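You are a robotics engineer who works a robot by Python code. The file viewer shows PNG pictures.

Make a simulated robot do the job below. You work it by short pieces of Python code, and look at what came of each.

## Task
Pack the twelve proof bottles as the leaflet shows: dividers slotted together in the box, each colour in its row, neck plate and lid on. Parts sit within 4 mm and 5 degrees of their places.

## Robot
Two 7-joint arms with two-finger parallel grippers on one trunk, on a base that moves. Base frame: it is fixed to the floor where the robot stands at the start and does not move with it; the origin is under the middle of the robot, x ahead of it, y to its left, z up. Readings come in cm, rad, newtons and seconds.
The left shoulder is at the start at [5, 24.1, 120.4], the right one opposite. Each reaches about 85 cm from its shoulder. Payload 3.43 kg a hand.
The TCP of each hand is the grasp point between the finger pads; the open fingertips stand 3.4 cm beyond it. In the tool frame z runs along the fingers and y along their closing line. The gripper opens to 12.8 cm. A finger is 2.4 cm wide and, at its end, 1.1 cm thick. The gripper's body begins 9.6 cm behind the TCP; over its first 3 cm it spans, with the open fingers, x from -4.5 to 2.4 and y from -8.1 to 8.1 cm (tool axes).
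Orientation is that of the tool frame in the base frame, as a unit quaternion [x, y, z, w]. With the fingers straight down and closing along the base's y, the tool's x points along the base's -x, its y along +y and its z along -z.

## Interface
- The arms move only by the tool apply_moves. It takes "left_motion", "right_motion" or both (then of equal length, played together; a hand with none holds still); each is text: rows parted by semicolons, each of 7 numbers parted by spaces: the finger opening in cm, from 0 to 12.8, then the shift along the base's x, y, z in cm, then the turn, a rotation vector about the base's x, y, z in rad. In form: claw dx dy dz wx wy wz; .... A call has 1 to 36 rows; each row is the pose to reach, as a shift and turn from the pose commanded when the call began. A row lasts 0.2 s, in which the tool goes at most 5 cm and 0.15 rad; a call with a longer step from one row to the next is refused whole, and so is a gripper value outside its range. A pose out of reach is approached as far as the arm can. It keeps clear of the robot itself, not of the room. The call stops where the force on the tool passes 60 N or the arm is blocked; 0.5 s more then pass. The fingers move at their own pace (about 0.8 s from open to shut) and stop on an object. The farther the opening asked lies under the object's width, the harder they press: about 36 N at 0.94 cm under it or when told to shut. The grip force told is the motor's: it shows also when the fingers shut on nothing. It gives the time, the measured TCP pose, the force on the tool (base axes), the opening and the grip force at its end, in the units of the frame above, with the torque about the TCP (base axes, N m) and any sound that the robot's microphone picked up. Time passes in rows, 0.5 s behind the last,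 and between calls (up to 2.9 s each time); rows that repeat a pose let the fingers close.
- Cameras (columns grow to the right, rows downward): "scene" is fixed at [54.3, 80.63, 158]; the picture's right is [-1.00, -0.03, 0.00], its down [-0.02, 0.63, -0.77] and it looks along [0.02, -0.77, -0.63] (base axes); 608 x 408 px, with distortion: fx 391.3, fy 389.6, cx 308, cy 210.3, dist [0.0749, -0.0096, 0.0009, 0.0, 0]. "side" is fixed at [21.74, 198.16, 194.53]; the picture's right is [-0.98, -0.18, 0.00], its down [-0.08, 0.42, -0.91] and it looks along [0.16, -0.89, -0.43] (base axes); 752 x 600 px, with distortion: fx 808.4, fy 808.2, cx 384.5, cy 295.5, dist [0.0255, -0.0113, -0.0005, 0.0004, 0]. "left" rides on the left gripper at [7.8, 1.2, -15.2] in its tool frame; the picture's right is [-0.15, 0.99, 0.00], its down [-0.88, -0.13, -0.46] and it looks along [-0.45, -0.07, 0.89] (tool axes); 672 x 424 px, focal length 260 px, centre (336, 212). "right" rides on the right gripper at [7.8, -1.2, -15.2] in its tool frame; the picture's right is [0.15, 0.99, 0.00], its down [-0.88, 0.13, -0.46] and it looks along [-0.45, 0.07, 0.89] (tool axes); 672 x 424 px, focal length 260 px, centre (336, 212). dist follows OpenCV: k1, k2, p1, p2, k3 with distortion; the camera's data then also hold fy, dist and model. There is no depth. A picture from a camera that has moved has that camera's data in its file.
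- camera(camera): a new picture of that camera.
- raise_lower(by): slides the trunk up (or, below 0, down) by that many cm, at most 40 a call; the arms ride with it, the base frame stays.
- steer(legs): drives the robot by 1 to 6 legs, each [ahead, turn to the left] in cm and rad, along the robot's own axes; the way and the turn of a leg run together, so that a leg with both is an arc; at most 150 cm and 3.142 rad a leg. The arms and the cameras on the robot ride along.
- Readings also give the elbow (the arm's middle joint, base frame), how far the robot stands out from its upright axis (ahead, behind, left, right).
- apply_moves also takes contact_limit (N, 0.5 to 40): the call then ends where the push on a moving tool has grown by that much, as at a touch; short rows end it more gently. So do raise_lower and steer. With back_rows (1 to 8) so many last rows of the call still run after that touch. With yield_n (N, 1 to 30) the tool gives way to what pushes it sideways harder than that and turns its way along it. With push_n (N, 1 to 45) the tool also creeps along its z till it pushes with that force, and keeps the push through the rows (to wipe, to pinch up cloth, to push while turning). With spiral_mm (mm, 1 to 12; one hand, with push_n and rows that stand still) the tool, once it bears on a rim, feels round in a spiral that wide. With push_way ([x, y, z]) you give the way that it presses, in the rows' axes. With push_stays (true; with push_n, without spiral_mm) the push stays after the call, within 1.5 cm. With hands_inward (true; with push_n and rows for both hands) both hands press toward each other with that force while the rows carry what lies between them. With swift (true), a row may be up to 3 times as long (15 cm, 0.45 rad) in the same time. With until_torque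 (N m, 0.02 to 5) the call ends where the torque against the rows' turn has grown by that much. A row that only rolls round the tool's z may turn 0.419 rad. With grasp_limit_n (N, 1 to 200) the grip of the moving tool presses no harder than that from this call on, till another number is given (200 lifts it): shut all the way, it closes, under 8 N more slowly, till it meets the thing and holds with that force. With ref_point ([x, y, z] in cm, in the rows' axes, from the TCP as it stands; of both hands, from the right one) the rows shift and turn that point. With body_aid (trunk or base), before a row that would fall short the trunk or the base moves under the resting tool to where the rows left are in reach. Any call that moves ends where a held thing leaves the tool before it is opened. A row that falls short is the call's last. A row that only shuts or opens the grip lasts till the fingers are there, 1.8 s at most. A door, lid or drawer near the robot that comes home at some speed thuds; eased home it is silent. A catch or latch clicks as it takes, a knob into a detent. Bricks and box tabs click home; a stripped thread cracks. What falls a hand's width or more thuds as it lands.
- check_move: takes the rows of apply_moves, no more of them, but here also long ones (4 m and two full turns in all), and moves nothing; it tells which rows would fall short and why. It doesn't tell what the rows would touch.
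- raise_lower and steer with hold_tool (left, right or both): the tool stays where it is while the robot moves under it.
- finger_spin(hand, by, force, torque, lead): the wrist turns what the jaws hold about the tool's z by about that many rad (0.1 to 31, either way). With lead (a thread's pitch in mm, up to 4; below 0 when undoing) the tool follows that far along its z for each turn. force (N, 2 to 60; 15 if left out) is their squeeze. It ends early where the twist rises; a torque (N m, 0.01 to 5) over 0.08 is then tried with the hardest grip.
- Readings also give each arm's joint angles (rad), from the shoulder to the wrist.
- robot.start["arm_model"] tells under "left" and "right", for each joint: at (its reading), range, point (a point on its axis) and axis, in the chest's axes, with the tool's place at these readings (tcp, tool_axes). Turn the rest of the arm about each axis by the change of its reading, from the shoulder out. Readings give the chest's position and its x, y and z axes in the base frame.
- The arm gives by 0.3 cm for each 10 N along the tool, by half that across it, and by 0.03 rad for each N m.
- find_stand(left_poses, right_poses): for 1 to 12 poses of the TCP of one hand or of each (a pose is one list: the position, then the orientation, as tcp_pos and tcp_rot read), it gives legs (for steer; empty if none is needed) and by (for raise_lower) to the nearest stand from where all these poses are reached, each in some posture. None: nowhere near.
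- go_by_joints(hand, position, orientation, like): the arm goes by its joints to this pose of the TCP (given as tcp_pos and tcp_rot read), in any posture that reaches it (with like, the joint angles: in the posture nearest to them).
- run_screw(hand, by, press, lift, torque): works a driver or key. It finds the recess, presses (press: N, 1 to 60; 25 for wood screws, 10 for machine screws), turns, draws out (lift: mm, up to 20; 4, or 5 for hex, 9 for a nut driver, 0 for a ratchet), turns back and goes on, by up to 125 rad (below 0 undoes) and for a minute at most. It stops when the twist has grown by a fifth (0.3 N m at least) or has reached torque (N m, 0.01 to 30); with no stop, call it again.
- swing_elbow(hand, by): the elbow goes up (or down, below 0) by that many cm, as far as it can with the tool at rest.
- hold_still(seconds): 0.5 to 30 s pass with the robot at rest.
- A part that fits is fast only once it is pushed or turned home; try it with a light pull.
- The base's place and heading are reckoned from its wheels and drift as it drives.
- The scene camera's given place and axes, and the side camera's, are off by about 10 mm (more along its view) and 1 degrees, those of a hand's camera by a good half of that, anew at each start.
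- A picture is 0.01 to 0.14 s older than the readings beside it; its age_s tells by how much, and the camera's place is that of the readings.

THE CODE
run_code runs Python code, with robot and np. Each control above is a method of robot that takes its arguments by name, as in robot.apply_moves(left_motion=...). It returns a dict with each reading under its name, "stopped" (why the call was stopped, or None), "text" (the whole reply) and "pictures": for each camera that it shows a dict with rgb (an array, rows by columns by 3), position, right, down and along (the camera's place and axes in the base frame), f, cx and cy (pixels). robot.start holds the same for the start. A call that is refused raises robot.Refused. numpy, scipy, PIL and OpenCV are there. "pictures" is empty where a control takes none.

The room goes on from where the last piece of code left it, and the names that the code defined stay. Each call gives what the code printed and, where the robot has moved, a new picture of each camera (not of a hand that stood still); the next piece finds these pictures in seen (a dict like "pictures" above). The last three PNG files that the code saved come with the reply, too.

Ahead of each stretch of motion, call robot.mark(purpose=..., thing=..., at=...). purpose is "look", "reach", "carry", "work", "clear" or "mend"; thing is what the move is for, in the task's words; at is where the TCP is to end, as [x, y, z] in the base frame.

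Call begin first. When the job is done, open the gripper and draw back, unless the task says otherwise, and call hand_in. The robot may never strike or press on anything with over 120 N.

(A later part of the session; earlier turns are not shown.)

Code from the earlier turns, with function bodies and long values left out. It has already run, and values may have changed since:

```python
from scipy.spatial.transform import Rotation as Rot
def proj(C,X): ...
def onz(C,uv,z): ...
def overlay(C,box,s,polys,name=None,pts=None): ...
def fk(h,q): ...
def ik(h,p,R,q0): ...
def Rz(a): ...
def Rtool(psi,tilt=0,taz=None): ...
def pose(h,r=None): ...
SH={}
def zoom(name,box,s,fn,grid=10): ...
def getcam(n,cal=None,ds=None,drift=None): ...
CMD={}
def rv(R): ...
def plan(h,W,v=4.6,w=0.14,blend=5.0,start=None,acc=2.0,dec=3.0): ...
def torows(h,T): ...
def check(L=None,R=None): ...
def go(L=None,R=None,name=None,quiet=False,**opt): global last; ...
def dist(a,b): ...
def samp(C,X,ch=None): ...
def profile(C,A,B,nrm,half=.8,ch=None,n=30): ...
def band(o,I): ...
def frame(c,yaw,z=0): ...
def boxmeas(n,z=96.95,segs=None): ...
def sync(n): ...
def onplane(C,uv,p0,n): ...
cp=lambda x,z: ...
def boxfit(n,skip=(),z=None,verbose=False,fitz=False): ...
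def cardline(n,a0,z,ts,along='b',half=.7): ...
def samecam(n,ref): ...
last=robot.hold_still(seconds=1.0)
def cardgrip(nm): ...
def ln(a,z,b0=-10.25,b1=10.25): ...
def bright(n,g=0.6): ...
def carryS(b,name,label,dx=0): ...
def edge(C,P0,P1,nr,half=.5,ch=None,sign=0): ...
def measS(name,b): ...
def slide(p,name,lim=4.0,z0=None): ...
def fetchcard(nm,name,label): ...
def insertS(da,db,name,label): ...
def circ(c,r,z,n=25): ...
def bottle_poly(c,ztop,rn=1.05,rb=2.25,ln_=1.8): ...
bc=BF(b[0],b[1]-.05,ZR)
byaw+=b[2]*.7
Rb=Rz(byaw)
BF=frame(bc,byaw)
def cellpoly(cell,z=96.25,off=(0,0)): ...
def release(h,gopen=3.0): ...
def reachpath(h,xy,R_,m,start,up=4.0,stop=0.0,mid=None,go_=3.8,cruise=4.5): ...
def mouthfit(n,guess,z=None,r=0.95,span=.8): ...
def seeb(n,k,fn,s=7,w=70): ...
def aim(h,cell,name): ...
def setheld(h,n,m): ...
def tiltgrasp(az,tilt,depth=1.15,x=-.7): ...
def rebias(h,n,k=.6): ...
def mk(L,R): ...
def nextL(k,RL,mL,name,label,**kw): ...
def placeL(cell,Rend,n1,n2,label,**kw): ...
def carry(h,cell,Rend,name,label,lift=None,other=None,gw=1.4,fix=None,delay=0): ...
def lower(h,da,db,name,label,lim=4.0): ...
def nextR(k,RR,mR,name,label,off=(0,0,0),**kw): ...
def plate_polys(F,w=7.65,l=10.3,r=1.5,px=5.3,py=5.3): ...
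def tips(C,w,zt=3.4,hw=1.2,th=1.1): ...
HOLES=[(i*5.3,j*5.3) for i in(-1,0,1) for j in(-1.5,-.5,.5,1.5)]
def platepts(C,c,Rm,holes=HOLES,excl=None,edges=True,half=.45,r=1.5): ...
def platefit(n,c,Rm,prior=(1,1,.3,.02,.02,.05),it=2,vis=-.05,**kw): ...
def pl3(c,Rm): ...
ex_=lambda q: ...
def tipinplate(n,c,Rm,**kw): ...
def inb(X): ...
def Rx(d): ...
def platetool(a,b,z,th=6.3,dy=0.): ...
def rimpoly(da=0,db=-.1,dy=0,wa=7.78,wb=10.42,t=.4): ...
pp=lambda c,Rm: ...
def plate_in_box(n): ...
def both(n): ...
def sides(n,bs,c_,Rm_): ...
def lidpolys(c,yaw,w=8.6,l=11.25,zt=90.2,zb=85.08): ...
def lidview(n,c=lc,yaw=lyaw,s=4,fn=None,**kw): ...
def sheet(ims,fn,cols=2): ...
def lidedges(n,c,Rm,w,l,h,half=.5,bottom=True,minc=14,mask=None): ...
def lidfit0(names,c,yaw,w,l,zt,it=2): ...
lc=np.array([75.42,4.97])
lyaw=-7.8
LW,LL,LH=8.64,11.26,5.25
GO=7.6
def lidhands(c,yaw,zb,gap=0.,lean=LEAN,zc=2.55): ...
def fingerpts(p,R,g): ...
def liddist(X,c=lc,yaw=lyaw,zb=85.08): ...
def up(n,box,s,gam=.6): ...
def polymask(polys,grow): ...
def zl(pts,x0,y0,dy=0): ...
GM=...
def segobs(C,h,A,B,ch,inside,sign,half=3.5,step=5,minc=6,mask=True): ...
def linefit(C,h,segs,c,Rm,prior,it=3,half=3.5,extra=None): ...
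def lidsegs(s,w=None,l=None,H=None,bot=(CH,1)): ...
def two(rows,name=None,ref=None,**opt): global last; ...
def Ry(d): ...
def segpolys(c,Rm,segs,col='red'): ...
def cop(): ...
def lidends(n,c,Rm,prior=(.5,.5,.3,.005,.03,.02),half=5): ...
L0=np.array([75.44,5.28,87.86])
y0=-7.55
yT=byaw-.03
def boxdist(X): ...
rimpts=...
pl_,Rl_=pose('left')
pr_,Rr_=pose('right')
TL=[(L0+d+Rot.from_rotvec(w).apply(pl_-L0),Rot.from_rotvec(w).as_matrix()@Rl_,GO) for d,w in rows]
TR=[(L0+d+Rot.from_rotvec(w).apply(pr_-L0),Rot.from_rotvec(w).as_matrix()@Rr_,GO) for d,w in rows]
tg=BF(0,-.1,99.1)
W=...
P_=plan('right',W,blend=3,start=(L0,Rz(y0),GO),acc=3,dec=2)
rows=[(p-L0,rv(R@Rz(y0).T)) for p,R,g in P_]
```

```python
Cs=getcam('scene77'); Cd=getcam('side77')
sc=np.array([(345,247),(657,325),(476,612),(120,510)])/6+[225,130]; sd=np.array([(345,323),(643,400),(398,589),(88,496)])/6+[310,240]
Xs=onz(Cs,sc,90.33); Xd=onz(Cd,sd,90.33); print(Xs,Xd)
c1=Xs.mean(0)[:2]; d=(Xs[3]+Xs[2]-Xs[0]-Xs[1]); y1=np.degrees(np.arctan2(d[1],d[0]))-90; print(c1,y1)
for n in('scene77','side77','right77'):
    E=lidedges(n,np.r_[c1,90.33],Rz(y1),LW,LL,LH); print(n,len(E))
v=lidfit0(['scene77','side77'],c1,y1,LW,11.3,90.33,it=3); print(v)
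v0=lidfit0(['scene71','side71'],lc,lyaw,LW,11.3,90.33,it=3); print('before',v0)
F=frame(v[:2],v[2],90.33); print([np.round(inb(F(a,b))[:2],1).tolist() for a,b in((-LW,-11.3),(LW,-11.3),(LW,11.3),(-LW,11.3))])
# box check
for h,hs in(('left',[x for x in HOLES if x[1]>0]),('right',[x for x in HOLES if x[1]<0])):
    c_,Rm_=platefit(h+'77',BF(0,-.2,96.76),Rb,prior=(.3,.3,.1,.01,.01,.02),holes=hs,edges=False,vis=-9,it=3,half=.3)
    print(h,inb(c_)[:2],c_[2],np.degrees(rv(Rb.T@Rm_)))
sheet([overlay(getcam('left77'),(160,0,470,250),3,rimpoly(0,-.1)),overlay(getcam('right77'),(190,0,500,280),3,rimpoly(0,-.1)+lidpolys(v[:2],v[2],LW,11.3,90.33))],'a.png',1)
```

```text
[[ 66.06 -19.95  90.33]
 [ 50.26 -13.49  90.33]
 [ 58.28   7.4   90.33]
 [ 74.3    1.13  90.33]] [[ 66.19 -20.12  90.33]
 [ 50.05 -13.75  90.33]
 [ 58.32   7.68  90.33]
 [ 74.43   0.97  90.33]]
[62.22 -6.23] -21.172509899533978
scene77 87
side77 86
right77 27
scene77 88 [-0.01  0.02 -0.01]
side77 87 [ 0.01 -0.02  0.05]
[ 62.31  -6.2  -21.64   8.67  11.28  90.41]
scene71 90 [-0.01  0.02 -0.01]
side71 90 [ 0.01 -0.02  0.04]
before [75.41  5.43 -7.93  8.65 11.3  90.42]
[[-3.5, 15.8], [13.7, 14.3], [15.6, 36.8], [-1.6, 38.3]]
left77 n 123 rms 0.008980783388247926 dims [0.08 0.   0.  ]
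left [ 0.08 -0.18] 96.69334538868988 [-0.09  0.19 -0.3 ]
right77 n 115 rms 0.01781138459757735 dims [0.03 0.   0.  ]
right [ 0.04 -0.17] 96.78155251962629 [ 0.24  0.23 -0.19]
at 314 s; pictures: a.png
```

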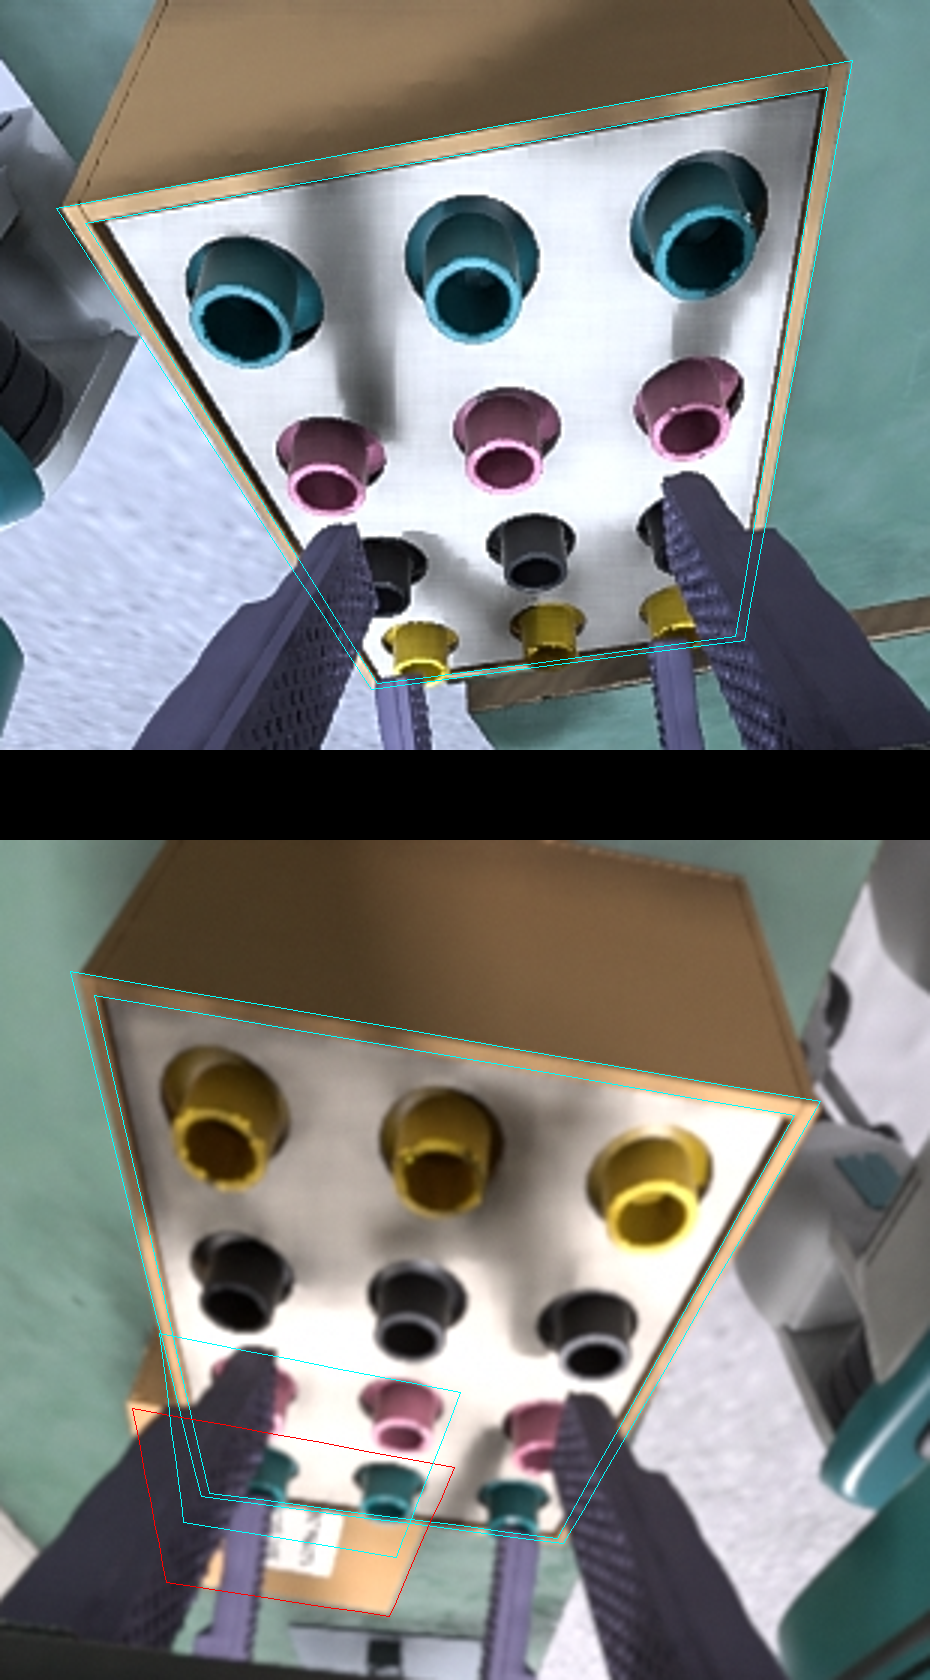

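```python
LL=11.3
def lh(h,c,yaw,zb,gap=0.,lean=30,zc=2.55,g=None,da=0.):
    F=frame(c,yaw,0); t=np.radians(lean); db=LL+gap+1.2*np.cos(t)+3.4*np.sin(t); z=zb+zc-1.2*np.sin(t)+3.4*np.cos(t); s=1 if h=='left' else -1
    return (F(da,s*db,z),Rtool(s*90+yaw,lean),g or GO)
lc2=np.array([62.36,-6.42]); ly2=-21.45
for lean in(6,15,20,30):
    for ex in(0,10,20,30):
        sq=[lh('right',lc2,ly2,103,1,lean),lh('right',lc2,ly2,100,0,lean),lh('right',(lc2+bc[:2])/2,byaw,100,0,lean),lh('right',bc,byaw,100,0,lean),lh('right',bc,byaw,93,0,lean)]
        sl=[lh('left',lc2,ly2,103,1),lh('left',lc2,ly2,100),lh('left',(lc2+bc[:2])/2,byaw,100),lh('left',bc,byaw,100),lh('left',bc,byaw,93)]
        print(lean,ex,check(sl,[(p,R@Rz(ex),g) for p,R,g in sq])[:130])
```

```text
6 0 every row is in reach
6 10 every row is in reach
6 20 right hand would fall short: row 5 (row 5: joint 3, 7 at its end (1 is at the shoulder); short by 6.4 cm and 0.0 rad; another post
6 30 right hand would fall short: row 4, 5 (row 4: joint 3, 7 at its end (1 is at the shoulder); short by 12.5 cm and 0.017 rad; anothe
15 0 every row is in reach
15 10 every row is in reach
15 20 every row is in reach
15 30 right hand would fall short: row 4, 5 (row 4: joint 3, 7 at its end (1 is at the shoulder); short by 13.3 cm and 0.0 rad; another 
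20 0 every row is in reach
20 10 every row is in reach
20 20 every row is in reach
20 30 right hand would fall short: row 4, 5 (row 4: joint 3, 7 at its end (1 is at the shoulder); short by 12.5 cm and 0.017 rad; anothe
30 0 every row is in reach
30 10 every row is in reach
30 20 every row is in reach
30 30 every row is in reach
at 314 s; pictures: scene, side
```

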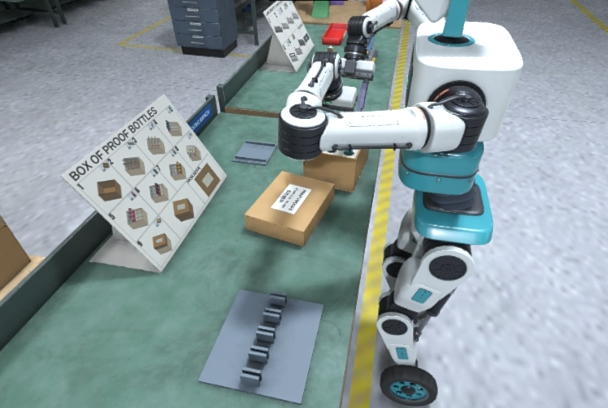

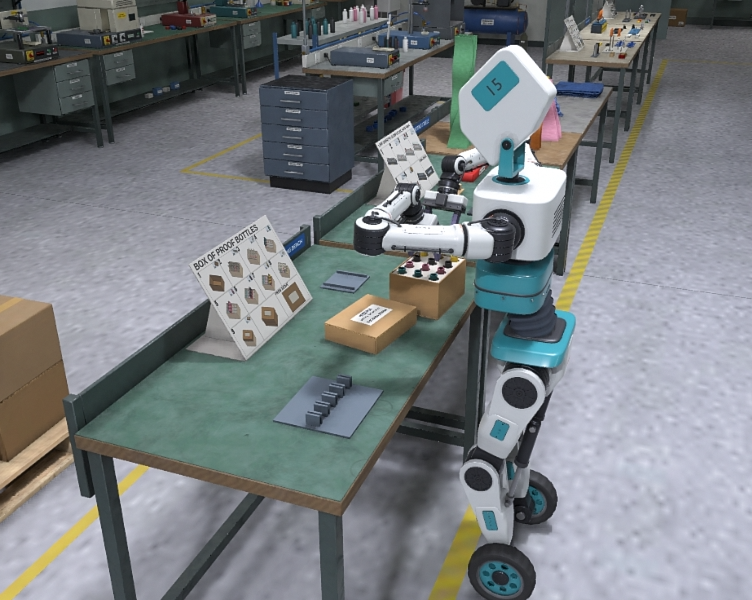

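```python
cands=[]
for n in SH:
    if SH[n]['cam'] in('left','right','scene'):
        for h in('left','right'):
            if SH[n]['cam']==h: continue
            try: p,R=pose(h,SH[n]['r'])
            except Exception: continue
            C=getcam(n); d=p-C['p']; dist=np.linalg.norm(d); q=d@C['R']
            if q[2]<5: continue
            uv=proj(C,np.array([p+R[:,2]*3.4,p-R[:,2]*9.6]))
            if uv.min()<0 or uv[:,0].max()>600 or uv[:,1].max()>(260 if SH[n]['cam']!='scene' else 400): continue
            cands.append((round(abs(d@R[:,1])/dist*C['f']/dist,2),n,h,round(abs(d@R[:,1])/dist,2),round(dist)))
cands.sort(reverse=True); print(cands[:14])
ims=[]
seenp=[]
for sc_,n,h,_,_ in cands:
    p,R=pose(h,SH[n]['r'])
    if any(np.linalg.norm(p-q)<6 for q in seenp): continue
    seenp.append(p); C=getcam(n); g=SH[n]['r'][h+'_gripper_width']
    X=np.array([p+R@[x,y,z] for x in(-6,10) for y in(-8,8) for z in(4,-19)]); uv=proj(C,X)
    box=(int(max(0,uv[:,0].min())),int(max(0,uv[:,1].min())),int(min(608,uv[:,0].max())),int(min(408,uv[:,1].max())))
    s=min(460/(box[2]-box[0]),500/(box[3]-box[1])); sg=np.sign((C['p']-p)@R[:,1])
    pl=[([p+R@[x,sg*(g/2+1.1),z] for x,z in((-1.2,-9.6),(-1.2,3.4),(1.2,3.4),(1.2,-9.6))],'yellow')]
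    ims.append(overlay(C,box,s,pl)); print(n,h)
    if len(ims)==6: break
sheet(ims,'a.png',3)
```

```text
[(np.float64(5.43), 'right22', 'left', np.float64(0.74), 35), (np.float64(5.22), 'right18', 'left', np.float64(0.8), 40), (np.float64(4.99), 'right25', 'left', np.float64(0.84), 44), (np.float64(4.38), 'right33', 'left', np.float64(0.68), 40), (np.float64(3.82), 'scene0', 'left', np.float64(0.8), 82), (np.float64(3.51), 'scene1', 'left', np.float64(0.87), 97), (np.float64(3.33), 'scene2', 'left', np.float64(0.66), 78), (np.float64(3.21), 'scene0', 'right', np.float64(0.9), 109), (np.float64(3.17), 'scene27', 'left', np.float64(0.89), 110), (np.float64(3.16), 'scene34', 'left', np.float64(0.8), 99), (np.float64(3.16), 'scene33', 'left', np.float64(0.8), 99), (np.float64(3.16), 'scene32', 'left', np.float64(0.8), 99), (np.float64(3.13), 'scene46', 'left', np.float64(0.7), 87), (np.float64(3.09), 'scene26', 'left', np.float64(0.77), 98)]
right22 left
right25 left
right33 left
scene0 left
scene1 left
scene2 left
at 314 s; pictures: a.png
```

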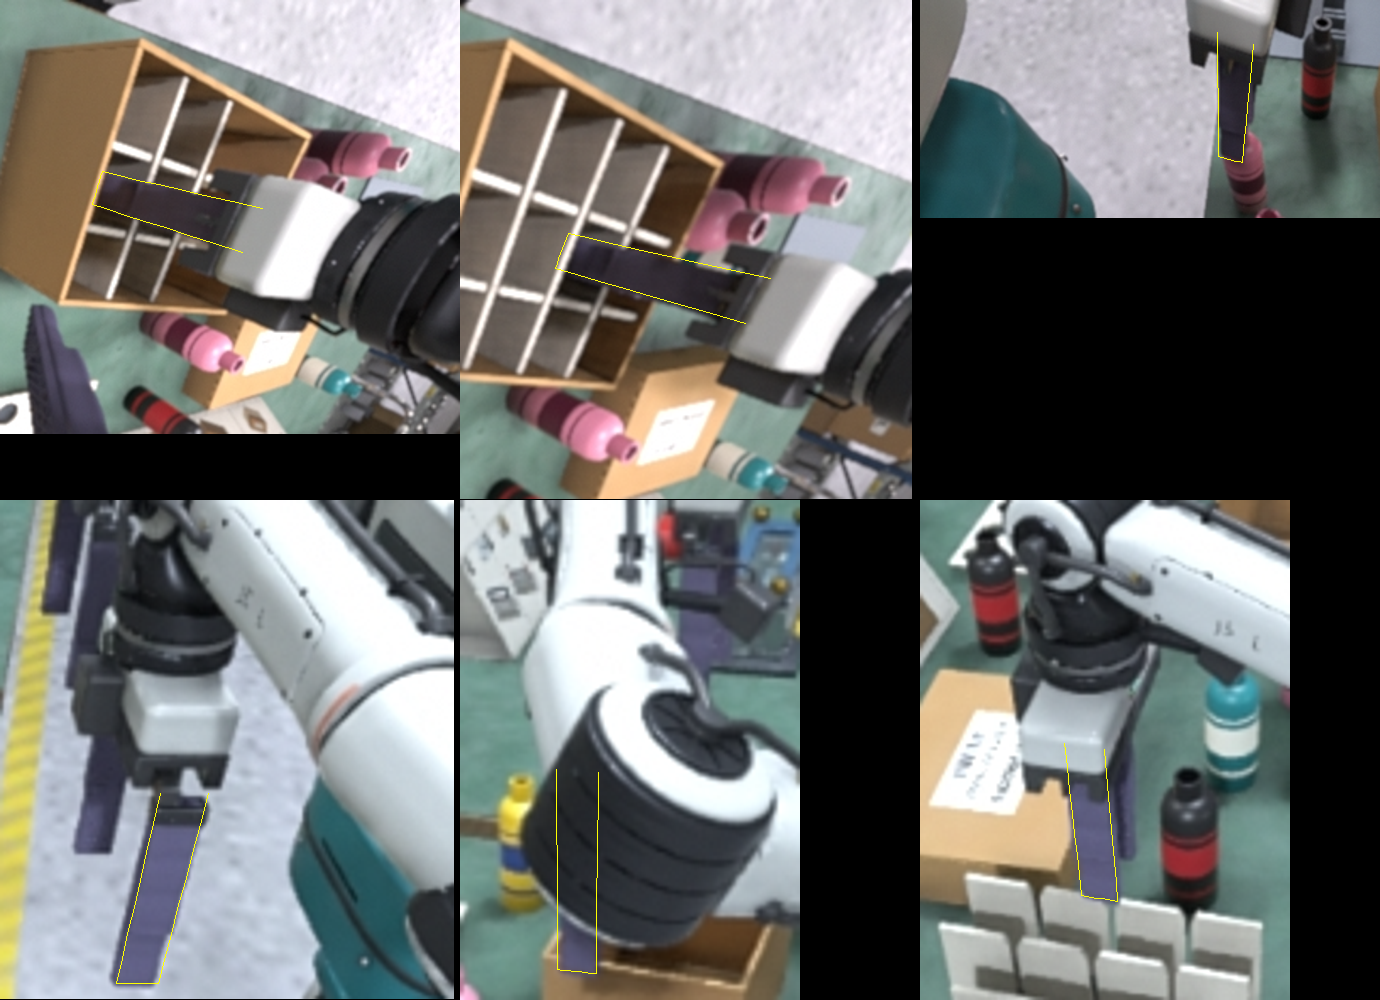

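```python
lc3=BF(5.4,29.5,0)[:2]; ly3=byaw-.1
pL,RL,_=CMD['left']; pR,RR,_=CMD['right']
loL=lh('left',lc3,ly3,85.08,1.2); hiL=lh('left',lc3,ly3,93,2.0)
hvR=lh('right',lc2,ly2,96.6,.95,0)
TL=plan('left',[(BF(2.5,22,105.5),loL[1],None,4.),(hiL[0]+[0,0,1],loL[1],GO,4.),(loL[0],loL[1],GO,2.2)],blend=4)
TR=plan('right',[(BF(3.5,8,105.3),Rtool(-90+ly2+1,8),None,1.6),(hvR[0]+[0,0,1.5],hvR[1],GO,1.6),(hvR[0],hvR[1],GO,1.)],blend=2)
print(len(TL),len(TR),check(TL,TR))
for i in range(max(len(TL),len(TR))):
    l=TL[min(i,len(TL)-1)]; r=TR[min(i,len(TR)-1)]
    print(np.round(inb(l[0])[:2],1),round(l[0][2],1),np.round(inb(r[0])[:2],1),round(r[0][2],1),'box',round(boxdist(fingerpts(*l)),1),round(boxdist(fingerpts(*r)),1),'lid',round(liddist(fingerpts(*l),lc2,ly2),1))
```

```text
17 16 every row is in reach
[0.2 5.4] 104.3 [-0.2 -4.6] 104.2 box 2.6 2.4 lid 14.5
[0.6 8.3] 104.5 [ 0.1 -3.5] 104.3 box 2.8 2.5 lid 12.8
[ 1.2 12.2] 104.8 [ 0.5 -2. ] 104.4 box 3.7 2.6 lid 11.4
[ 1.7 16.1] 105.1 [ 1.  -0.5] 104.5 box 6.0 2.7 lid 11.2
[ 2.2 19.9] 105.3 [1.4 0.9] 104.7 box 8.7 2.8 lid 11.4
[ 2.7 23.8] 104.9 [1.8 2.4] 104.8 box 11.6 3.0 lid 11.0
[ 3.2 27.6] 103.9 [2.3 3.9] 104.9 box 14.7 3.1 lid 10.1
[ 3.7 31.3] 102.9 [2.7 5.3] 105.1 box 18.1 3.3 lid 9.0
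[ 4.1 35.1] 101.8 [3.2 6.8] 105.2 box 21.6 3.4 lid 8.0
[ 4.6 38.8] 100.8 [3.6 8.3] 105.1 box 25.3 3.4 lid 6.9
[ 5.1 42.6] 99.7 [4.1 9.7] 104.8 box 29.0 3.2 lid 7.0
[ 5.4 44.9] 97.5 [ 4.6 11.1] 104.5 box 31.3 3.0 lid 6.4
[ 5.4 45.2] 95.4 [ 5.  12.5] 104.0 box 31.6 3.3 lid 5.3
[ 5.4 45. ] 93.2 [ 5.1 12.7] 103.2 box 31.4 2.9 lid 4.4
[ 5.4 44.9] 91.4 [ 5.1 12.7] 102.7 box 31.3 2.4 lid 4.2
[ 5.4 44.8] 90.3 [ 5.1 12.7] 102.6 box 31.2 2.3 lid 4.1
[ 5.4 44.7] 90.0 [ 5.1 12.7] 102.6 box 31.2 2.3 lid 4.1
at 314 s; pictures: scene, side
```

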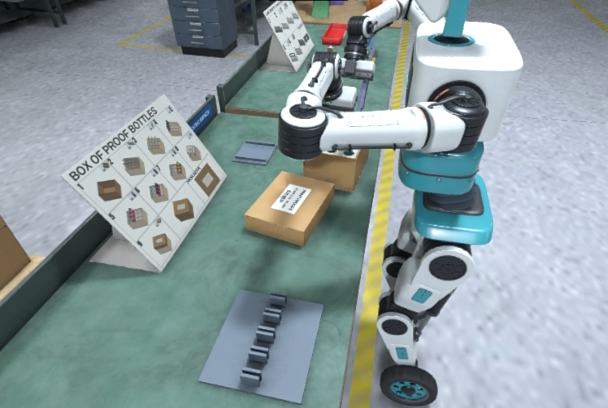

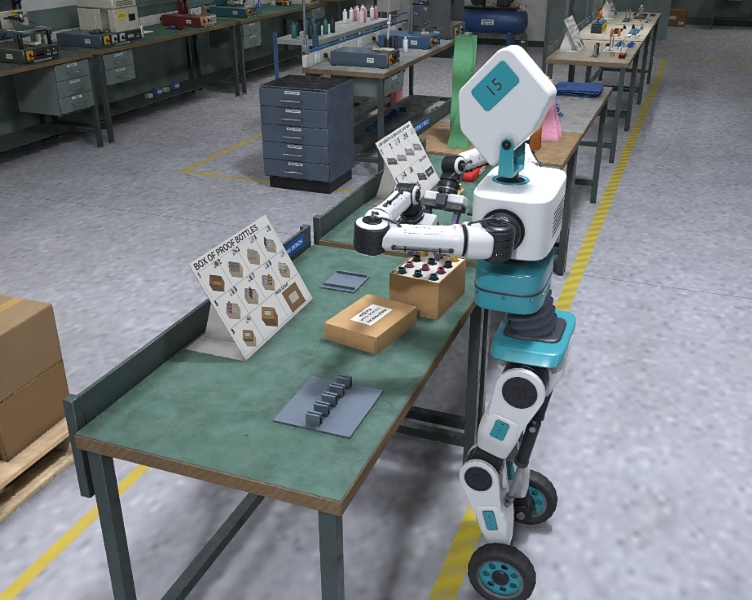

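```python
robot.mark(purpose='mend',thing='lid',at=[float(x) for x in lh('right',lc3,ly3,85.08,0,20)[0]])
go(TL,TR,name='78')
C=getcam('left78'); GMk=GM
c_,Rm_,st,obs=linefit(C,'left',lidsegs(1),np.r_[lc2,85.08],Rz(ly2),(.5,.5,.05,.002,.003,.02),half=5)
print('left end',c_+Rm_@[0,LL,0],np.degrees(rv(Rm_)),st,c_)
sheet([overlay(getcam('left78'),(170,100,500,290),3,lidpolys(lc2,ly2,LW,LL,90.33)),overlay(getcam('right78'),(170,40,500,290),3,lidpolys(lc2,ly2,LW,LL,90.33)+rimpoly(0,-.1))],'a.png',1)
```

```text
t 317.3 stopped: None
  left [67.12 11.61 89.9 ] err [ 0.1  -0.04 -0.07] [-0.42  0.11 -0.19] F [0.4, 0.8, 0.5] M [-0.01, 0.04, 0.03] w 7.67 0.0 q [1.274, 1.257, -1.543, 1.548, 2.032, -1.255, -1.543]
  right [ 57.46 -18.77 102.69] err [0.02 0.17 0.14] [0.03 0.16 0.26] F [-1.1, 0.2, 0.1] M [0.0, 0.02, -0.03] w 7.56 0.1 q [2.267, -0.017, -2.173, 1.681, -0.815, 1.035, 3.014]
  | left joints allow a turn about the tool's z of: [1.396, -4.538]
  | right joints allow a turn about the tool's z of: [0.349, -6.283]
left end [66.52  4.11 85.13] [  0.06  -0.01 -21.48] {'bot': (18, -0.0), 'top': (26, -0.0), 'v+1': (2, 0.0)} [62.38 -6.41 85.12]
at 317 s; pictures: scene, right, left, side, a.png
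```

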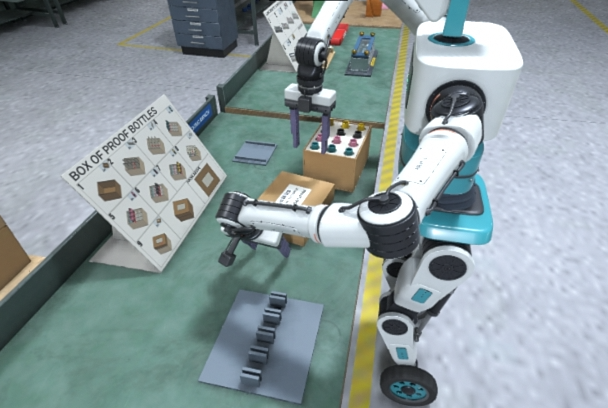

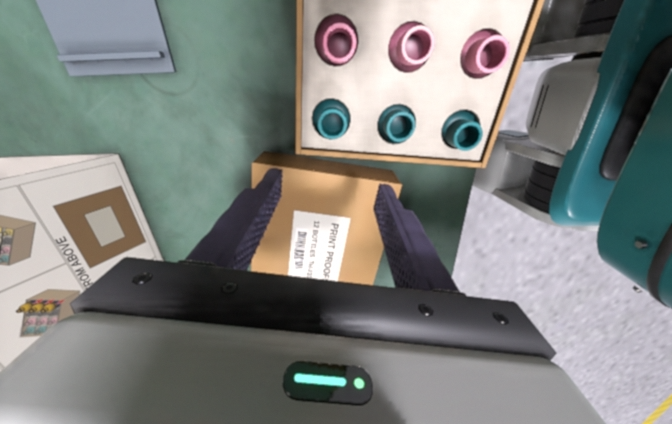

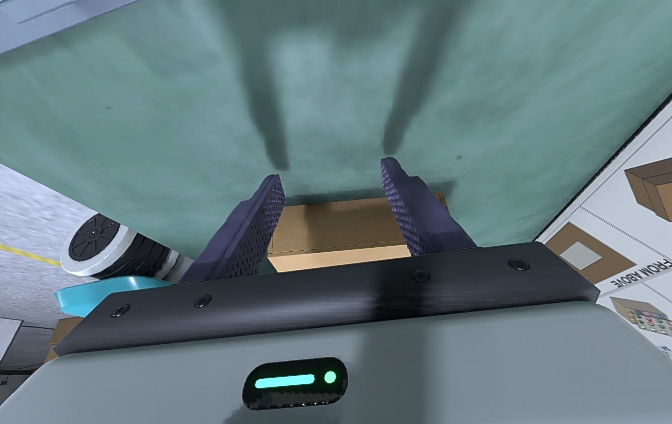

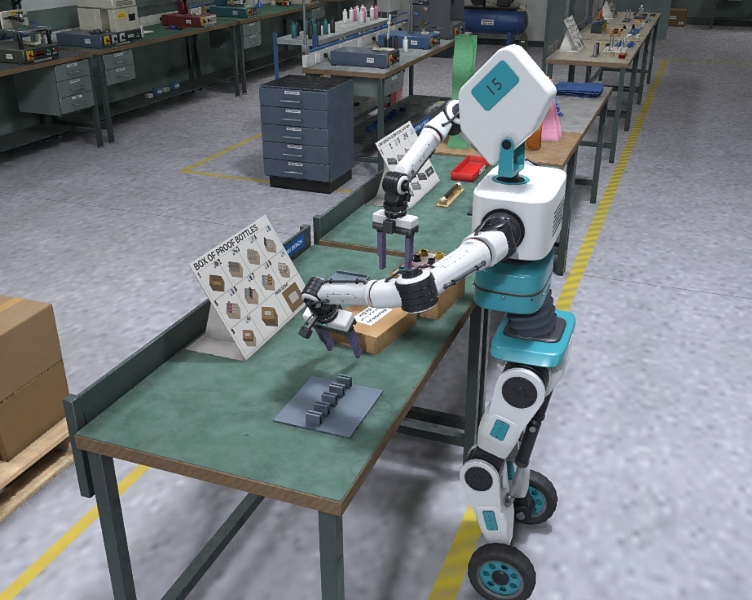

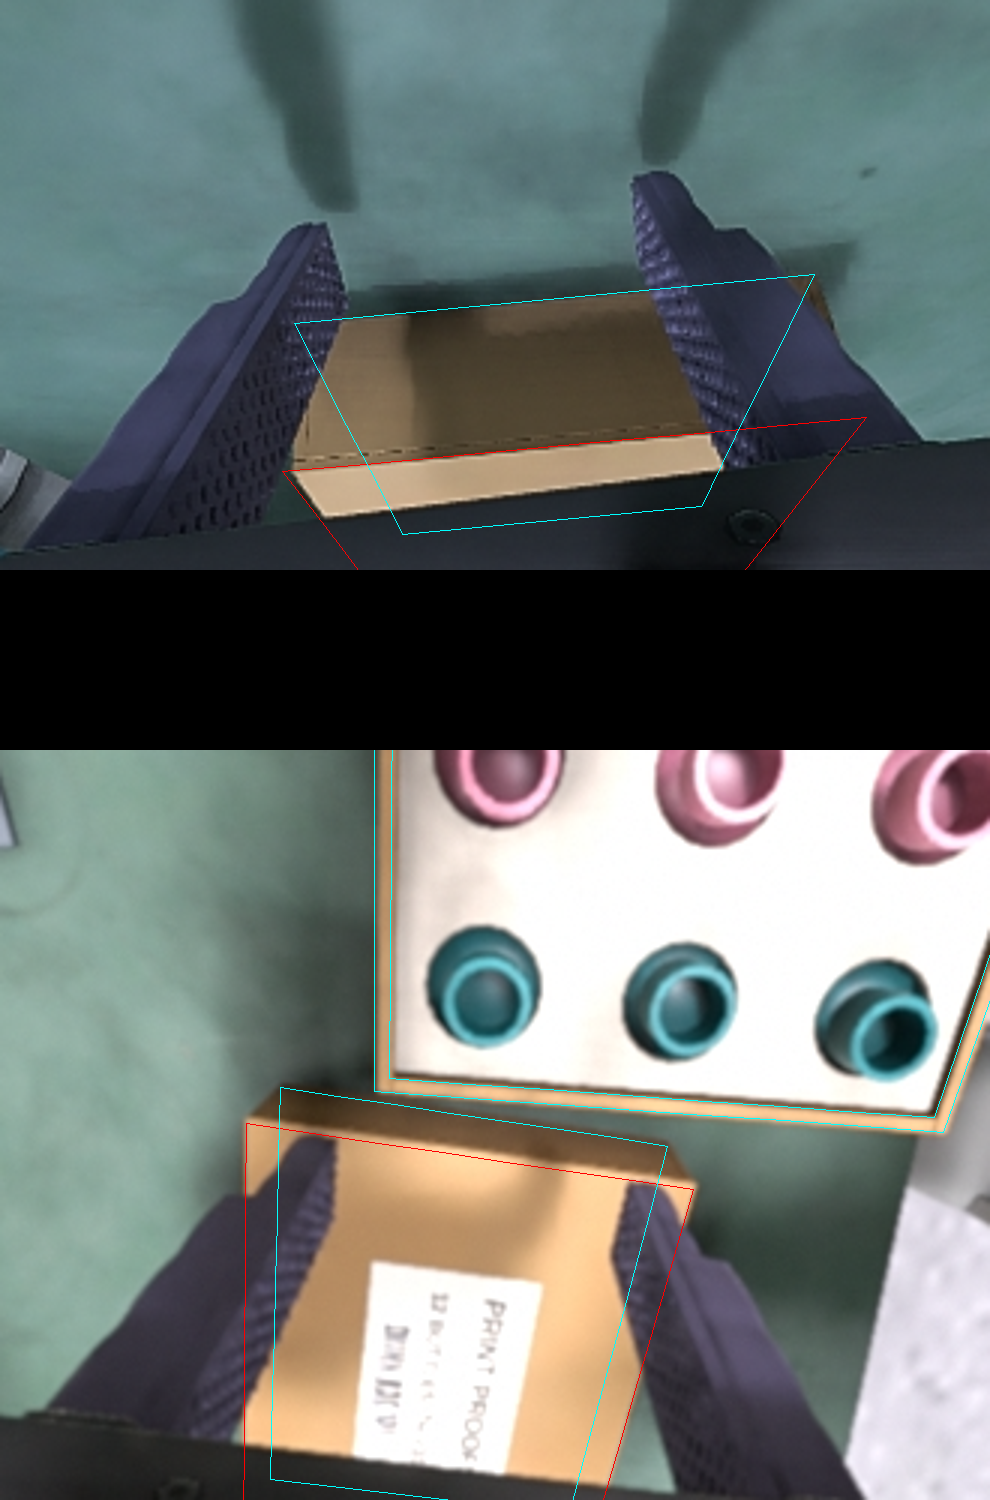

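```python
cp=np.array(last['chest position']); cR=np.array(last['chest axes']).T
def toC(p,R): return cR.T@(p-cp),cR.T@R
for h in('left','right'):
    q=np.array(last[h+'_joint angles']); a,b,e=fk(h,q); p,R=toC(*pose(h)); print(h,a-p,np.degrees(rv(b@R.T)),last[h+'_elbow'])
def track(h,q,poses,every=3):
    out=[]
    for i,(p,R,g) in enumerate(poses):
        q,e=ik(h,*toC(p,R),q); out.append(q)
        if i%every==0 or i==len(poses)-1: print(np.round(p,0),np.round(q,2),round(e,2))
    return np.array(out)
r76=SH['right76']['r']; pr_,Rr_=pose('right',r76)
old=[(L0+d+Rot.from_rotvec(w).apply(pr_-L0),Rot.from_rotvec(w).as_matrix()@Rr_,GO) for d,w in rows]
Q=track('right',np.array(r76['right_joint angles']),old)
for n in('66','71','72','76','77','78'):
    r=SH['right'+n]['r']; print(n,r['right_tcp_pos'],r['right_elbow'],r['right_joint angles'])
```

```text
left [0.   0.11 0.07] [ 0.11 -0.08  0.02] [43.96, 34.8, 118.04]
right [ 0.05  0.05 -0.04] [-0.04 -0.08 -0.11] [43.6, -41.71, 140.38]
[74. -9. 93.] [ 1.53 -0.12 -1.81  0.86 -1.1   0.99  2.36] 0.0
[73. -9. 97.] [ 1.62 -0.05 -1.8   0.98 -1.08  1.02  2.43] 0.0
[ 71. -12. 102.] [ 1.73  0.07 -1.78  1.18 -1.07  1.04  2.53] 0.0
[ 68. -16. 105.] [ 1.82  0.26 -1.78  1.44 -1.08  1.03  2.62] 0.0
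[ 64. -21. 106.] [ 1.88  0.45 -1.8   1.68 -1.1   1.    2.69] 0.0
[ 60. -25. 106.] [ 1.92  0.65 -1.83  1.89 -1.13  0.99  2.72] 0.0
[ 56. -30. 106.] [ 1.96  0.86 -1.85  2.06 -1.15  1.02  2.72] 0.0
[ 52. -35. 106.] [ 1.99  1.08 -1.87  2.2  -1.15  1.08  2.67] 0.0
[ 48. -39. 106.] [ 2.03  1.32 -1.87  2.29 -1.14  1.19  2.58] 0.0
[ 45. -43. 105.] [ 2.04  1.52 -1.87  2.34 -1.15  1.28  2.48] 0.0
[ 45. -43. 104.] [ 2.02  1.53 -1.89  2.35 -1.17  1.26  2.47] 0.0
66 [46.94, -36.57, 104.24] [37.99, -62.52, 128.72] [1.906, 0.752, -1.676, 2.257, -1.295, 1.625, 0.031]
71 [46.68, -36.81, 103.59] [37.74, -62.66, 128.25] [1.885, 0.763, -1.676, 2.269, -1.319, 1.621, 0.035]
72 [73.3, -9.84, 90.0] [49.69, -40.61, 118.26] [1.477, -0.059, -1.826, 0.916, -1.105, 0.916, 2.323]
76 [73.94, -8.55, 92.81] [50.08, -39.01, 119.59] [1.529, -0.122, -1.815, 0.857, -1.098, 0.99, 2.353]
77 [47.13, -34.26, 104.12] [25.09, -69.19, 125.42] [1.969, 1.229, -1.862, 2.409, -1.244, 1.031, 2.787]
78 [57.46, -18.77, 102.69] [43.6, -41.71, 140.38] [2.267, -0.017, -2.173, 1.681, -0.815, 1.035, 3.014]
at 317 s; pictures: none, as the robot has not moved
```

```python
def seqR(lean):
    S=[lh('right',lc2,ly2,z,.95,0) for z in(96.6,92,88,85.08)]
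    S+=[lh('right',lc2+(lc3-lc2)*f,ly2+(ly3-ly2)*f,85.08,0,lean*f) for f in(.25,.5,.75,1)]
    S+=[lh('right',lc3,ly3,z,0,lean) for z in(90,95)]
    S+=[lh('right',lc3+(bc[:2]-lc3)*f,ly3,99.5,0,lean) for f in np.linspace(.1,1,7)]+[lh('right',bc,ly3,93,0,lean)]
    return S
print('from present posture'); Q=track('right',np.array(last['right_joint angles']),seqR(20),1)
print('natural elbow'); Q=track('right',np.array([1.7,.3,-1.8,1.5,-1.1,1.0,2.6]),seqR(20)[7:],1)
```

```text
from present posture
[ 57. -19. 103.] [ 2.3  -0.04 -2.21  1.69 -0.76  1.    2.98] 0.0
[ 57. -19.  98.] [ 2.26 -0.11 -2.31  1.7  -0.76  0.87  2.98] 0.0
[ 57. -19.  94.] [ 2.21 -0.17 -2.39  1.69 -0.76  0.76  2.98] 0.0
[ 57. -19.  91.] [ 2.16 -0.22 -2.44  1.68 -0.76  0.69  2.98] 0.0
[ 58. -18.  91.] [ 2.15 -0.2  -2.44  1.7  -0.78  0.61  2.97] 0.0
[ 58. -17.  91.] [ 2.14 -0.15 -2.44  1.74 -0.81  0.51  2.95] 0.0
[ 58. -16.  91.] [ 2.12 -0.11 -2.45  1.77 -0.85  0.41  2.93] 0.0
[ 59. -16.  90.] [ 2.09 -0.07 -2.45  1.8  -0.88  0.33  2.9 ] 0.0
[ 59. -16.  95.] [ 2.18  0.01 -2.37  1.83 -0.83  0.44  2.87] 0.0
[ 59. -16. 100.] [ 2.26  0.08 -2.28  1.84 -0.77  0.56  2.85] 0.0
[ 57. -19. 105.] [ 2.36  0.21 -2.25  1.92 -0.74  0.66  2.81] 0.0
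[ 55. -23. 105.] [ 2.41  0.33 -2.3   2.04 -0.77  0.65  2.78] 0.0
[ 53. -27. 105.] [ 2.47  0.46 -2.37  2.15 -0.81  0.65  2.74] 0.0
[ 51. -31. 105.] [ 2.53  0.61 -2.45  2.24 -0.85  0.69  2.69] 0.0
[ 49. -35. 105.] [ 2.61  0.77 -2.55  2.31 -0.9   0.76  2.62] 0.0
[ 47. -39. 105.] [ 2.64  1.03 -2.55  2.35 -1.03  0.96  2.61] 0.0
[ 45. -43. 105.] [ 2.69  1.31 -2.55  2.37 -1.12  1.19  2.56] 0.0
[ 45. -43.  98.] [ 2.44  1.33 -2.55  2.39 -1.34  1.05  2.58] 0.0
natural elbow
[ 59. -16.  90.] [ 2.06 -0.03 -2.42  1.8  -0.99  0.36  2.98] 0.0
[ 59. -16.  95.] [ 2.14  0.04 -2.33  1.83 -0.94  0.48  2.95] 0.0
[ 59. -16. 100.] [ 2.22  0.11 -2.24  1.84 -0.87  0.6   2.91] 0.0
[ 57. -19. 105.] [ 2.31  0.24 -2.2   1.92 -0.82  0.7   2.87] 0.0
[ 55. -23. 105.] [ 2.36  0.37 -2.25  2.04 -0.86  0.69  2.85] 0.0
[ 53. -27. 105.] [ 2.42  0.51 -2.31  2.15 -0.89  0.7   2.81] 0.0
[ 51. -31. 105.] [ 2.48  0.66 -2.39  2.24 -0.93  0.74  2.75] 0.0
[ 49. -35. 105.] [ 2.56  0.82 -2.47  2.31 -0.97  0.82  2.68] 0.0
[ 47. -39. 105.] [ 2.64  1.03 -2.55  2.35 -1.03  0.96  2.61] 0.0
[ 45. -43. 105.] [ 2.69  1.31 -2.55  2.37 -1.12  1.19  2.56] 0.0
[ 45. -43.  98.] [ 2.44  1.33 -2.55  2.39 -1.34  1.05  2.58] 0.0
at 317 s; pictures: none, as the robot has not moved
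```

```python
def rh(c,yaw,zb,gap=0.,lean=10,zc=2.55,da=0.):
    p,R,g=lh('right',c,yaw,zb,gap,lean,zc,da=da); return (p,R@Rz(180),g)
lc2=np.array([62.38,-6.41]); ly2=-21.48
pR,RR,_=CMD['right']
h1=rh(lc2,ly2,98.6,.85,0); lo=rh(lc2,ly2,85.08,.85,0)
T=[(pR+(h1[0]-pR)*.4,RR@Rz(-3),GO),(pR+(h1[0]-pR)*.85,RR@Rz(-10),GO),(h1[0],RR@Rz(-18),GO)]
T+=[(h1[0],RR@Rz(-a),GO) for a in(32,50,69,88,107,126,143,157,168)]
T+=plan('right',[(h1[0]-[0,0,2.5],h1[1],GO,1.),(lo[0],lo[1],GO,1.8)],start=T[-1],blend=1,acc=1)
print(len(T),check(None,T))
def fingerdense(p,R,g):
    return np.array([p+R@np.array([x,s*(g/2+y),z]) for x in(-1.2,1.2) for s in(-1,1) for y in(0,1.1,2.) for z in np.arange(3.4,-9.7,-1.)])
print([(round(boxdist(fingerdense(*r)),1),round(liddist(fingerdense(*r),lc2,ly2),1)) for r in T])
Q=track('right',np.array(last['right_joint angles']),T,3)
S=[rh(lc2+(lc3-lc2)*f,ly2+(ly3-ly2)*f,85.08,0,10*f) for f in(.5,1)]+[rh(lc3,ly3,z) for z in(90,95)]+[rh(lc3+(bc[:2]-lc3)*f,ly3,99.5) for f in np.linspace(.1,1,4)]+[rh(bc,ly3,93)]
Q=track('right',Q[-1],S,1)
```

```text
23 every row is in reach
[(np.float64(2.9), np.float64(9.6)), (np.float64(3.1), np.float64(10.5)), (np.float64(3.1), np.float64(10.8)), (np.float64(3.0), np.float64(10.8)), (np.float64(3.0), np.float64(10.8)), (np.float64(3.0), np.float64(10.8)), (np.float64(3.0), np.float64(10.8)), (np.float64(3.0), np.float64(10.8)), (np.float64(3.0), np.float64(10.8)), (np.float64(3.0), np.float64(10.8)), (np.float64(3.3), np.float64(10.8)), (np.float64(3.6), np.float64(10.8)), (np.float64(3.4), np.float64(10.3)), (np.float64(2.8), np.float64(9.4)), (np.float64(1.9), np.float64(8.5)), (np.float64(0.8), np.float64(6.8)), (np.float64(0.8), np.float64(5.1)), (np.float64(0.8), np.float64(3.4)), (np.float64(0.8), np.float64(1.8)), (np.float64(0.8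), np.float64(0.8)), (np.float64(0.8), np.float64(0.8)), (np.float64(0.8), np.float64(0.8)), (np.float64(0.8), np.float64(0.8))]
[ 57. -19. 103.] [ 2.27 -0.   -2.16  1.68 -0.82  1.05  2.97] 0.0
[ 57. -19. 105.] [ 2.22  0.05 -2.06  1.67 -0.9   1.14  2.51] 0.0
[ 57. -19. 105.] [ 2.1   0.1  -1.93  1.67 -1.05  1.26  1.62] 0.0
[ 57. -19. 105.] [ 2.    0.13 -1.82  1.67 -1.16  1.35  0.71] 0.0
[ 57. -19. 104.] [ 1.95  0.14 -1.78  1.68 -1.21  1.39  0.25] 0.0
[ 57. -19. 101.] [ 1.88  0.14 -1.82  1.69 -1.28  1.34  0.11] 0.0
[ 57. -19.  95.] [ 1.8   0.12 -1.89  1.7  -1.37  1.26  0.13] 0.0
[ 57. -19.  91.] [ 1.73  0.09 -1.95  1.68 -1.44  1.19  0.14] 0.0
[ 57. -19.  91.] [ 1.73  0.09 -1.96  1.67 -1.44  1.19  0.15] 0.0
[ 58. -17.  91.] [ 1.7   0.09 -1.94  1.66 -1.47  1.12  0.11] 0.0
[ 59. -15.  91.] [ 1.68  0.12 -1.92  1.68 -1.51  1.05  0.07] 0.0
[ 59. -15.  96.] [ 1.76  0.14 -1.85  1.7  -1.42  1.13  0.06] 0.0
[ 59. -15. 101.] [ 1.83  0.16 -1.78  1.7  -1.34  1.21  0.03] 0.0
[ 57. -18. 105.] [ 1.91  0.26 -1.72  1.79 -1.26  1.28  0.02] 0.0
[ 53. -26. 105.] [ 1.94  0.56 -1.73  2.06 -1.27  1.29  0.  ] 0.0
[ 49. -34. 105.] [ 1.97  0.88 -1.75  2.26 -1.27  1.34 -0.11] 0.0
[ 45. -42. 105.] [ 2.    1.24 -1.75  2.37 -1.25  1.46 -0.33] 0.0
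[ 45. -42.  99.] [ 1.86  1.25 -1.87  2.4  -1.47  1.33 -0.33] 0.0
at 317 s; pictures: scene, side
```

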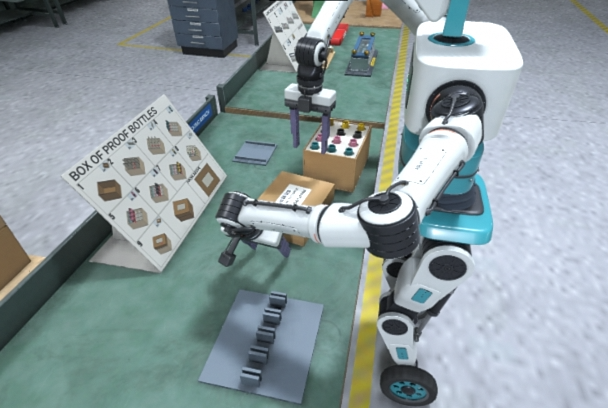

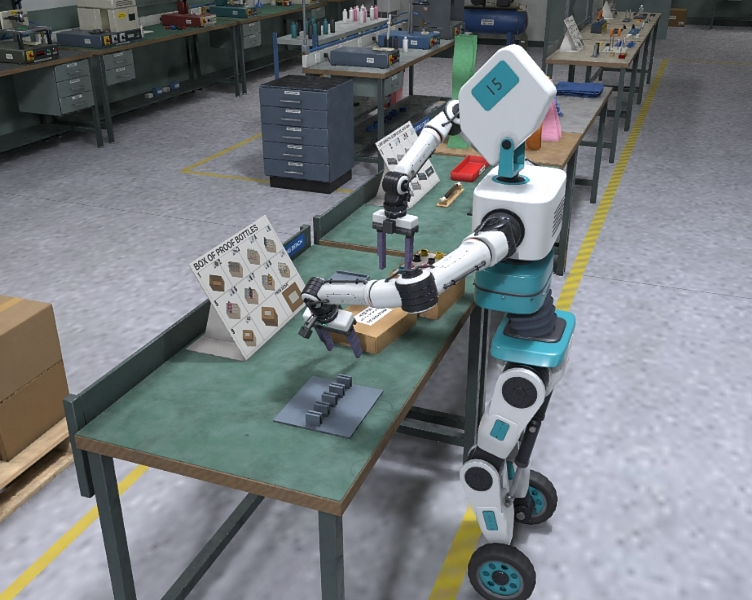

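```python
hv=rh(lc2,ly2,96.0,.85,0,da=.15)
T=[(pR+(h1[0]-pR)*.4,RR@Rz(-3),GO),(pR+(h1[0]-pR)*.85,RR@Rz(-10),GO),(h1[0],RR@Rz(-18),GO)]
T+=[(h1[0],RR@Rz(-a),GO) for a in(32,50,69,88,107,126,143,157,168)]
T+=plan('right',[(hv[0],hv[1],GO,1.)],start=T[-1],acc=1)
go(None,T,name='79')
C=getcam('right79'); print(inb(C['tp']),boxdist(fingerdense(C['tp']-[0,0,11],C['tR'],GO)),liddist(fingerdense(C['tp']-[0,0,11],C['tR'],GO),lc2,ly2),last['right_elbow'])
overlay(C,(170,0,500,290),3,lidpolys(lc2,ly2,LW,LL,90.33)+rimpoly(0,-.1),'a.png')
```

```text
t 321.0 stopped: None
  right [ 57.52 -18.66 102.08] err [-0.11  0.23  0.13] [0.   0.   0.29] F [0.3, 0.3, -0.5] M [-0.01, 0.0, 0.03] w 7.56 0.1 q [1.887, 0.14, -1.775, 1.684, -1.272, 1.386, 0.099]
  | right joints allow a turn about the tool's z of: [3.491, -3.142]
[ 5.11 12.92  0.  ] 0.8376403067510209 0.7046420411764096 [47.58, -47.1, 130.33]
at 321 s; pictures: scene, right, side, a.png
```

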